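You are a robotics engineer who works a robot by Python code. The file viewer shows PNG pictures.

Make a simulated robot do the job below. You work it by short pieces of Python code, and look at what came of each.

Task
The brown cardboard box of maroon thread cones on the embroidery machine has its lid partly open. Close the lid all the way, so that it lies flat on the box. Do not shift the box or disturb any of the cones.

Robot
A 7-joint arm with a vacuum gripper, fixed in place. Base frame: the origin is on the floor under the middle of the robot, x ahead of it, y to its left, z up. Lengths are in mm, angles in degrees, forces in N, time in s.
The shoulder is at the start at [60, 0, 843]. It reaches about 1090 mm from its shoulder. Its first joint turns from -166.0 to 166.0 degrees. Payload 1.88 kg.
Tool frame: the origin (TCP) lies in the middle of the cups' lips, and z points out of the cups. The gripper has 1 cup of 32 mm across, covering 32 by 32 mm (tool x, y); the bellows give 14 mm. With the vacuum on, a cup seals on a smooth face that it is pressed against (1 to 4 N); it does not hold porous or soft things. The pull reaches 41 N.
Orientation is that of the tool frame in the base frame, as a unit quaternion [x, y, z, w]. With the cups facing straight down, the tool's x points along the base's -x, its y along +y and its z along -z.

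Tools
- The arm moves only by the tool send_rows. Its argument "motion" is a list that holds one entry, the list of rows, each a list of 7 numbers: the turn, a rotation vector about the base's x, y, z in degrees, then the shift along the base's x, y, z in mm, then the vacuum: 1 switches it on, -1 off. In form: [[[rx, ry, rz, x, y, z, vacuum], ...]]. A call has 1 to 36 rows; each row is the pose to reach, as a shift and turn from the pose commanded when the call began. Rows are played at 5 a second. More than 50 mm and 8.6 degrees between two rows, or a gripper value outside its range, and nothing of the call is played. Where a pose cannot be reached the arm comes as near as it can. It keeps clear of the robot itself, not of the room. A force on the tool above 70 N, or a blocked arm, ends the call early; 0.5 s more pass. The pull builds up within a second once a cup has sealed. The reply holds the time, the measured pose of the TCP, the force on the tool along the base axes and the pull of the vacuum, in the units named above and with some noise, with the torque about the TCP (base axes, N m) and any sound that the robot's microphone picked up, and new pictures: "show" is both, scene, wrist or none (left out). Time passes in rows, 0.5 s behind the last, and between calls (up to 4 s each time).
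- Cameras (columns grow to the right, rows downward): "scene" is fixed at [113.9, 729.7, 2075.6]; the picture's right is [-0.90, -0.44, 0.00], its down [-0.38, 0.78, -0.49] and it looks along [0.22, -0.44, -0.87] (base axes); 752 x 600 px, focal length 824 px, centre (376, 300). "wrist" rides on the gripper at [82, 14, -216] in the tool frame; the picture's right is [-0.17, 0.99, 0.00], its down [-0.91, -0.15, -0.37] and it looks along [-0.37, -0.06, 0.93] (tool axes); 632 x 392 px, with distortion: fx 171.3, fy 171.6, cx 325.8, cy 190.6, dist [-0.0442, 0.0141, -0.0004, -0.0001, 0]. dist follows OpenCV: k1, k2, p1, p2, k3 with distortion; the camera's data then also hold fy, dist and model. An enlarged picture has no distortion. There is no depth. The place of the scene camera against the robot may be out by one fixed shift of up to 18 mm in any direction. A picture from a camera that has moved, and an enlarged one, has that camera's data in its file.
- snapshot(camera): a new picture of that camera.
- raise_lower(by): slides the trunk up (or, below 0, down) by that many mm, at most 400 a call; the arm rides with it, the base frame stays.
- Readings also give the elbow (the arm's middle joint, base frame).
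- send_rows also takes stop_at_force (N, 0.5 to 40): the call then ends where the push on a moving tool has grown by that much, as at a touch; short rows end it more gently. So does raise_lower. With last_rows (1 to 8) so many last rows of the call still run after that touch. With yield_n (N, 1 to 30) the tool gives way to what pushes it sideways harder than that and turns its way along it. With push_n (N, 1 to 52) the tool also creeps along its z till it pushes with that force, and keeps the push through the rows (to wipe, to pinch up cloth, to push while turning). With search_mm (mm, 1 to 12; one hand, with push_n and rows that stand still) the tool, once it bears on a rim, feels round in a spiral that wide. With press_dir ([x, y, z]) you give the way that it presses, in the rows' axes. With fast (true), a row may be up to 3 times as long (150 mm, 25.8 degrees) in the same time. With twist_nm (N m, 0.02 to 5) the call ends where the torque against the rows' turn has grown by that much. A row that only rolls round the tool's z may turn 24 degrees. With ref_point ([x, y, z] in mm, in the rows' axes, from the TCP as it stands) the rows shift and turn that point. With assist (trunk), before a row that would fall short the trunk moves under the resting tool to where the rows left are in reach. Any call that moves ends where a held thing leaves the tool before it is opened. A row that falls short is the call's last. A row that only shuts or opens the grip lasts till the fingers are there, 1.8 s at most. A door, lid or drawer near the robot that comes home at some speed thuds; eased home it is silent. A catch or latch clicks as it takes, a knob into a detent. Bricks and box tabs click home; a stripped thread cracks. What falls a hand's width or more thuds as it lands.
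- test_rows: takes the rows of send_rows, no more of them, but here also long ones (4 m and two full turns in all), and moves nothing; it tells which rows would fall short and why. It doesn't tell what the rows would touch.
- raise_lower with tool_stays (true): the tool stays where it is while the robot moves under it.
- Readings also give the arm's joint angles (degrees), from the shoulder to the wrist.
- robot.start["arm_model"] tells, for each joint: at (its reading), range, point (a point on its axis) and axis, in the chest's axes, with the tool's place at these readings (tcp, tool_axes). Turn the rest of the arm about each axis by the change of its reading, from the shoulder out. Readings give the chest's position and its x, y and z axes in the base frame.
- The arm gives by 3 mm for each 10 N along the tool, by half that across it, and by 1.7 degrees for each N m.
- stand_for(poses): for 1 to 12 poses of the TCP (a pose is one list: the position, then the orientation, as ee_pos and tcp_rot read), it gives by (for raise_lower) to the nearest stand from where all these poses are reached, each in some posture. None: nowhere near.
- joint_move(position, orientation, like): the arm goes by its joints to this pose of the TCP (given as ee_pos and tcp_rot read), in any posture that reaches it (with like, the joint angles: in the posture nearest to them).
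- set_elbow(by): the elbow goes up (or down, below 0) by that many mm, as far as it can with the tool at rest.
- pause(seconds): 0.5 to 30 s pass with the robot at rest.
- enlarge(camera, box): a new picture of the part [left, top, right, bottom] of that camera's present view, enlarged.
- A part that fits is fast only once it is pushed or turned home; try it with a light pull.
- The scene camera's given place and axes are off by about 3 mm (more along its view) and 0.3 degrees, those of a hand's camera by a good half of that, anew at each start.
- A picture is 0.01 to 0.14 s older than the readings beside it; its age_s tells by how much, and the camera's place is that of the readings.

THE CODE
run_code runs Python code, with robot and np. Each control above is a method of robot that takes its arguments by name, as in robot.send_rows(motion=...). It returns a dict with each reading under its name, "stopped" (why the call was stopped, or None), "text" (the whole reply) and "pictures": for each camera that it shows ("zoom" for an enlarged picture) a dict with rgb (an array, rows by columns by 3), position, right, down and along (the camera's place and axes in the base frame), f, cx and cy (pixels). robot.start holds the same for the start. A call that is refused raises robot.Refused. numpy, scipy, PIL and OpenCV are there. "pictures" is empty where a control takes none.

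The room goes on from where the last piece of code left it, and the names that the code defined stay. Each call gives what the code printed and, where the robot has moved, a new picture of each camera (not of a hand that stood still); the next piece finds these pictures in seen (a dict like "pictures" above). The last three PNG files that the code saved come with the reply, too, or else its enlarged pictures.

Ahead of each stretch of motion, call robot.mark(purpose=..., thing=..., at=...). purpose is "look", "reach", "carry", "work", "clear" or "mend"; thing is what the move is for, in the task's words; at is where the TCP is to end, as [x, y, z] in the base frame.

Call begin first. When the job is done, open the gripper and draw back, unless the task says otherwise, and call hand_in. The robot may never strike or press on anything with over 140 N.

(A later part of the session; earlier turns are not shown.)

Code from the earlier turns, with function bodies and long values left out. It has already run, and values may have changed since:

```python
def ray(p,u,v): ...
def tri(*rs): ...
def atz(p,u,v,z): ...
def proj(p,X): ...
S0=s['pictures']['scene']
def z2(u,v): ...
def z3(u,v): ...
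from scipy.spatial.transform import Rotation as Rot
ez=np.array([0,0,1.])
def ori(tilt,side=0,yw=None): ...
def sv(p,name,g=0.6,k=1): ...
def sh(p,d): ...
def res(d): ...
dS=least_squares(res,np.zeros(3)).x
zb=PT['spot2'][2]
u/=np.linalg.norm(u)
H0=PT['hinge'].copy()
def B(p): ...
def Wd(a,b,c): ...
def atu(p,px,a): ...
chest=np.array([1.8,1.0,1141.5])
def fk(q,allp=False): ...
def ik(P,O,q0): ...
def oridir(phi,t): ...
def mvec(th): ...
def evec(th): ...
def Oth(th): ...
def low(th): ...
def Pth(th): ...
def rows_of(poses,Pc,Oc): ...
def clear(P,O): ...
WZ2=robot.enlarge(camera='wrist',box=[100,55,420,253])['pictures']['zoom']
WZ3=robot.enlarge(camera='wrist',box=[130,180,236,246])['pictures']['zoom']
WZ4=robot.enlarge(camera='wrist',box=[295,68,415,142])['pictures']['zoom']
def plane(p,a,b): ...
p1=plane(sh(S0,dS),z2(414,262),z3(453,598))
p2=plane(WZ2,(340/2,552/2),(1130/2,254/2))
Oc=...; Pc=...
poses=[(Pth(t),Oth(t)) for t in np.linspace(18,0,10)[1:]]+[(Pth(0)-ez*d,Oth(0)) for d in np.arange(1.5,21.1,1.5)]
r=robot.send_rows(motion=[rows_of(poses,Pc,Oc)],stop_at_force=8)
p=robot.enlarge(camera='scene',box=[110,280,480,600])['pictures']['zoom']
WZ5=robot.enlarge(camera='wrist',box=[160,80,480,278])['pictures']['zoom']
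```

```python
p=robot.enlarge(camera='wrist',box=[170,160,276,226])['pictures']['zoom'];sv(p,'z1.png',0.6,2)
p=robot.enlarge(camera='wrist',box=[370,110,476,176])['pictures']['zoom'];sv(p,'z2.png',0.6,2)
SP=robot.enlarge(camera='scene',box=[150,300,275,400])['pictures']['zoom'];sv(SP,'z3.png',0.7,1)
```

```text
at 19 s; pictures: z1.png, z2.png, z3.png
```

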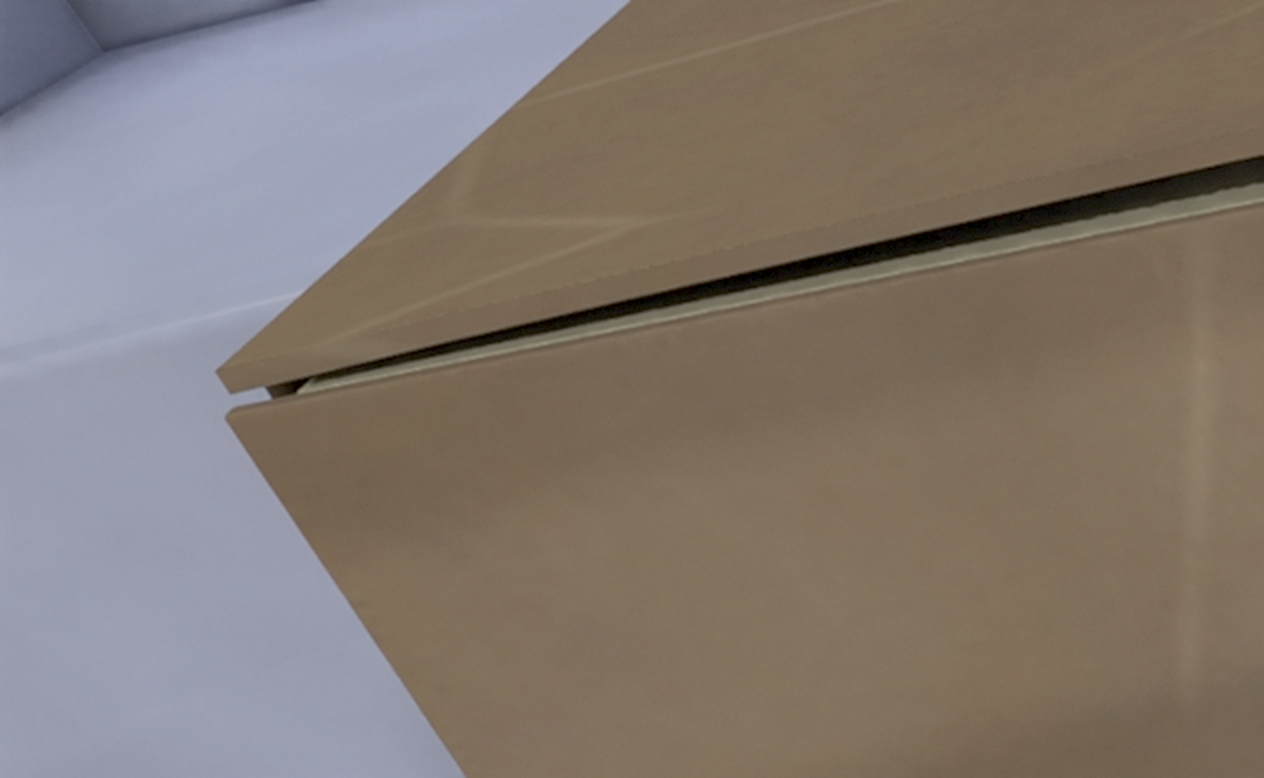

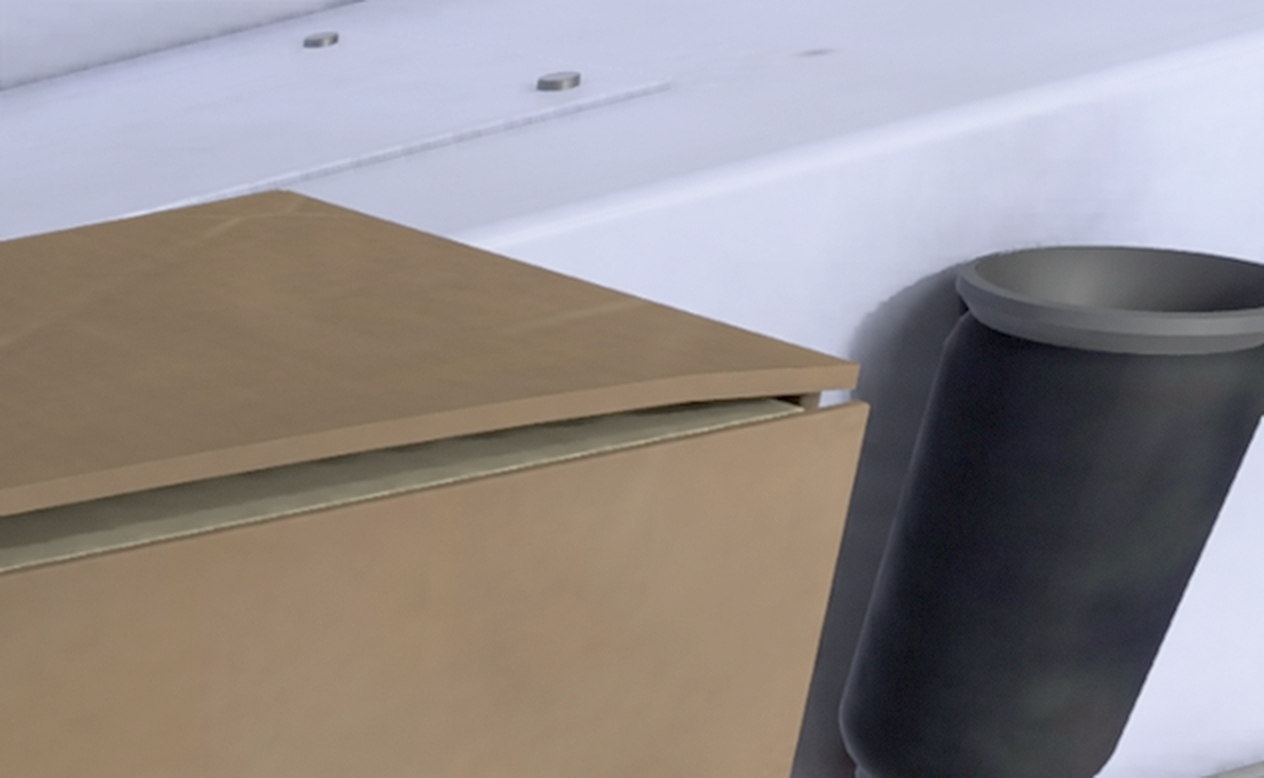

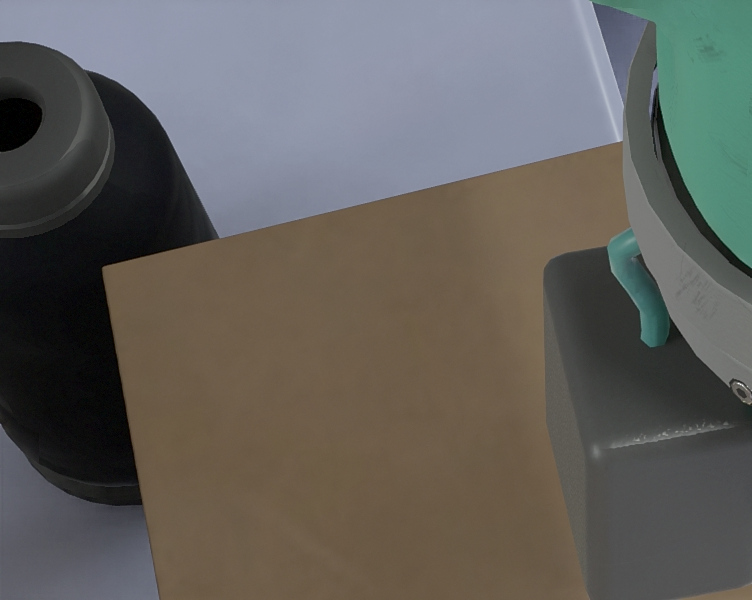

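```python
Pc=np.array(r['ee_pos']);Oc=Oth(0)
ctrl=[Pc,Pc+55*ez,Wd(150,-140,75),Wd(130,-240,85)]
N=12;poses=[]
for i in range(1,N+1):
    x=i/N;k=3*x*x-2*x**3
    poses.append(((1-k)**3*ctrl[0]+3*k*(1-k)**2*ctrl[1]+3*k*k*(1-k)*ctrl[2]+k**3*ctrl[3],Rot.from_rotvec(-np.radians(8*(1-(1-k)**2))*u)*Oc))
rows=rows_of(poses,Pc,Oc);t=robot.test_rows(motion=[rows])['text'];print(t,[round(np.linalg.norm(P-306*O.apply([0,0,1])-chest-[60,0,0])) for P,O in poses])
if 'every row' in t:
    robot.mark(purpose='clear',thing='lid of the brown cardboard box',at=[float(x) for x in poses[-1][0]])
    r=robot.send_rows(motion=[rows]);print(r['text'],r['stopped'])
    p=robot.enlarge(camera='scene',box=[225,300,350,400])['pictures']['zoom'];sv(p,'z1.png',0.7,1)
    w=robot.snapshot(camera='wrist')['pictures']['wrist']
    for i,a in enumerate((20,300)):
        c=proj(w,Wd(a,-115,-5))[0]
        p=robot.enlarge(camera='wrist',box=[int(c[0]-53),int(c[1]-33),int(c[0]+53),int(c[1]+33)])['pictures']['zoom'];sv(p,'z%d.png'%(i+2),0.6,2)
```

```text
every row is in reach [722, 724, 726, 726, 723, 717, 709, 699, 688, 679, 673, 670]
time: 22.4
ee_pos: [188.4, 423.0, 1425.2]
tcp_rot: [-0.36, 0.919, 0.118, 0.112]
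wrist_force: [0.1, 0.7, -0.3]
wrist_torque: [0.02, 0.03, 0.01]
pull: 0.1
joint angles: [-74.7, -5.4, -0.3, 74.7, -39.3, 112.9, -5.5]
elbow: [60.2, 4.0, 1537.5]
joints allow a turn about the tool's z of: [180.0, -160.0]
trunk travel left (down, up): [-586.0, 4.0]
chest position: [-0.7, 0.1, 1140.7]
chest axes: [[1.0, 0.0, 0.0003], [0.0, 1.0, -0.0008], [-0.0003, 0.0008, 1.0]] None
at 22 s; pictures: scene, wrist, z1.png, z2.png, z3.png
```

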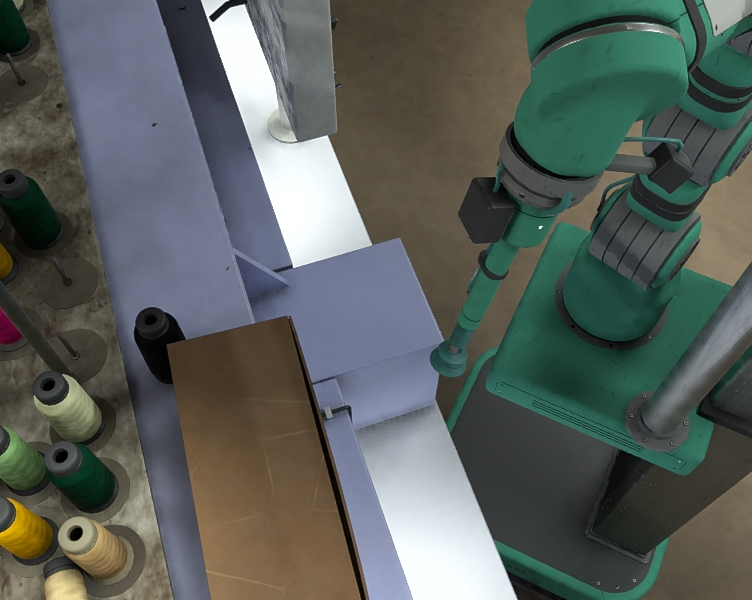

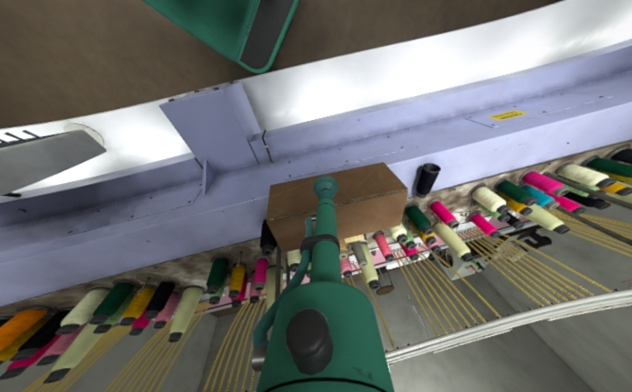

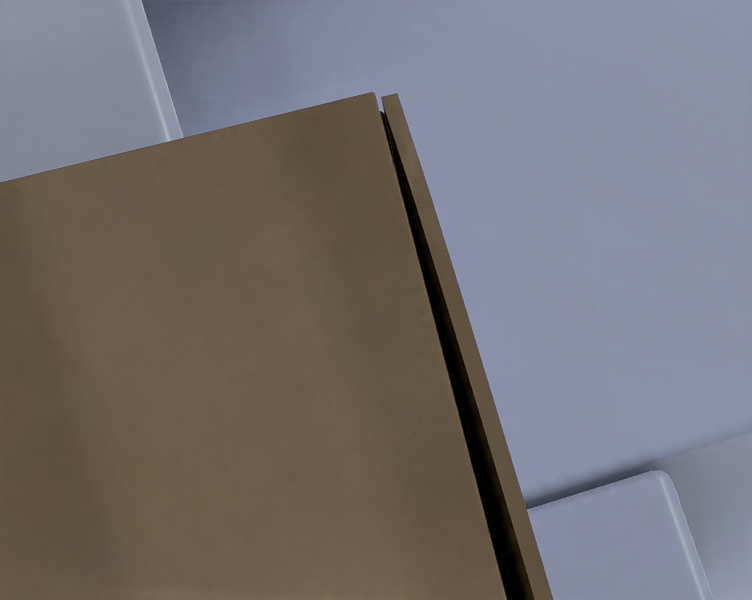

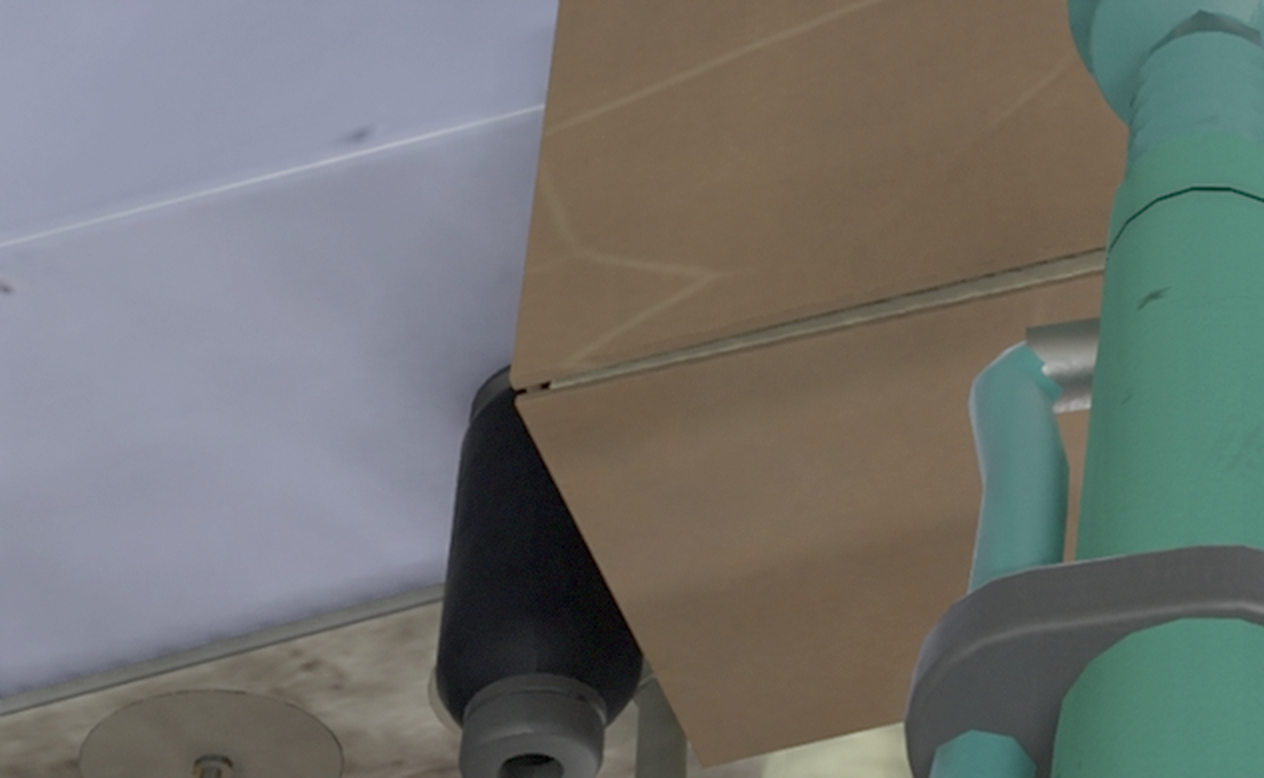

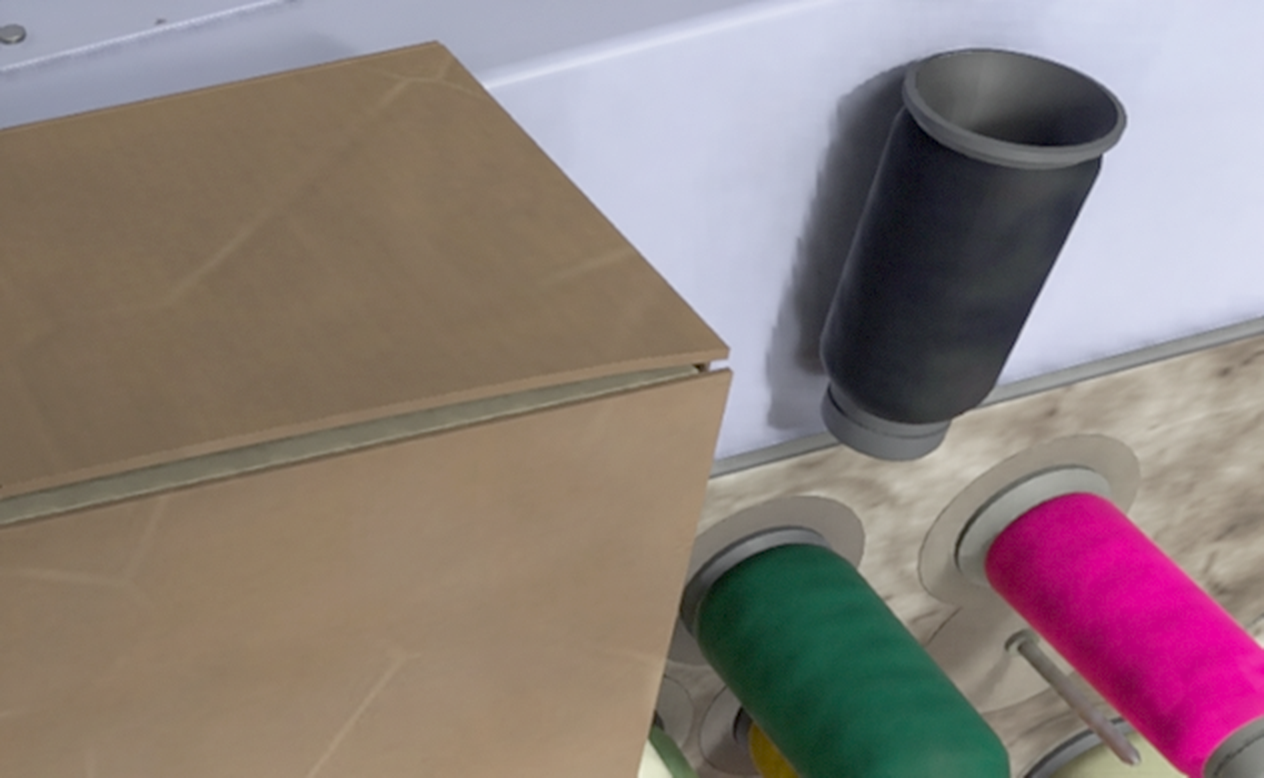

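Request:
hand_in()

```text
Handed in.
```

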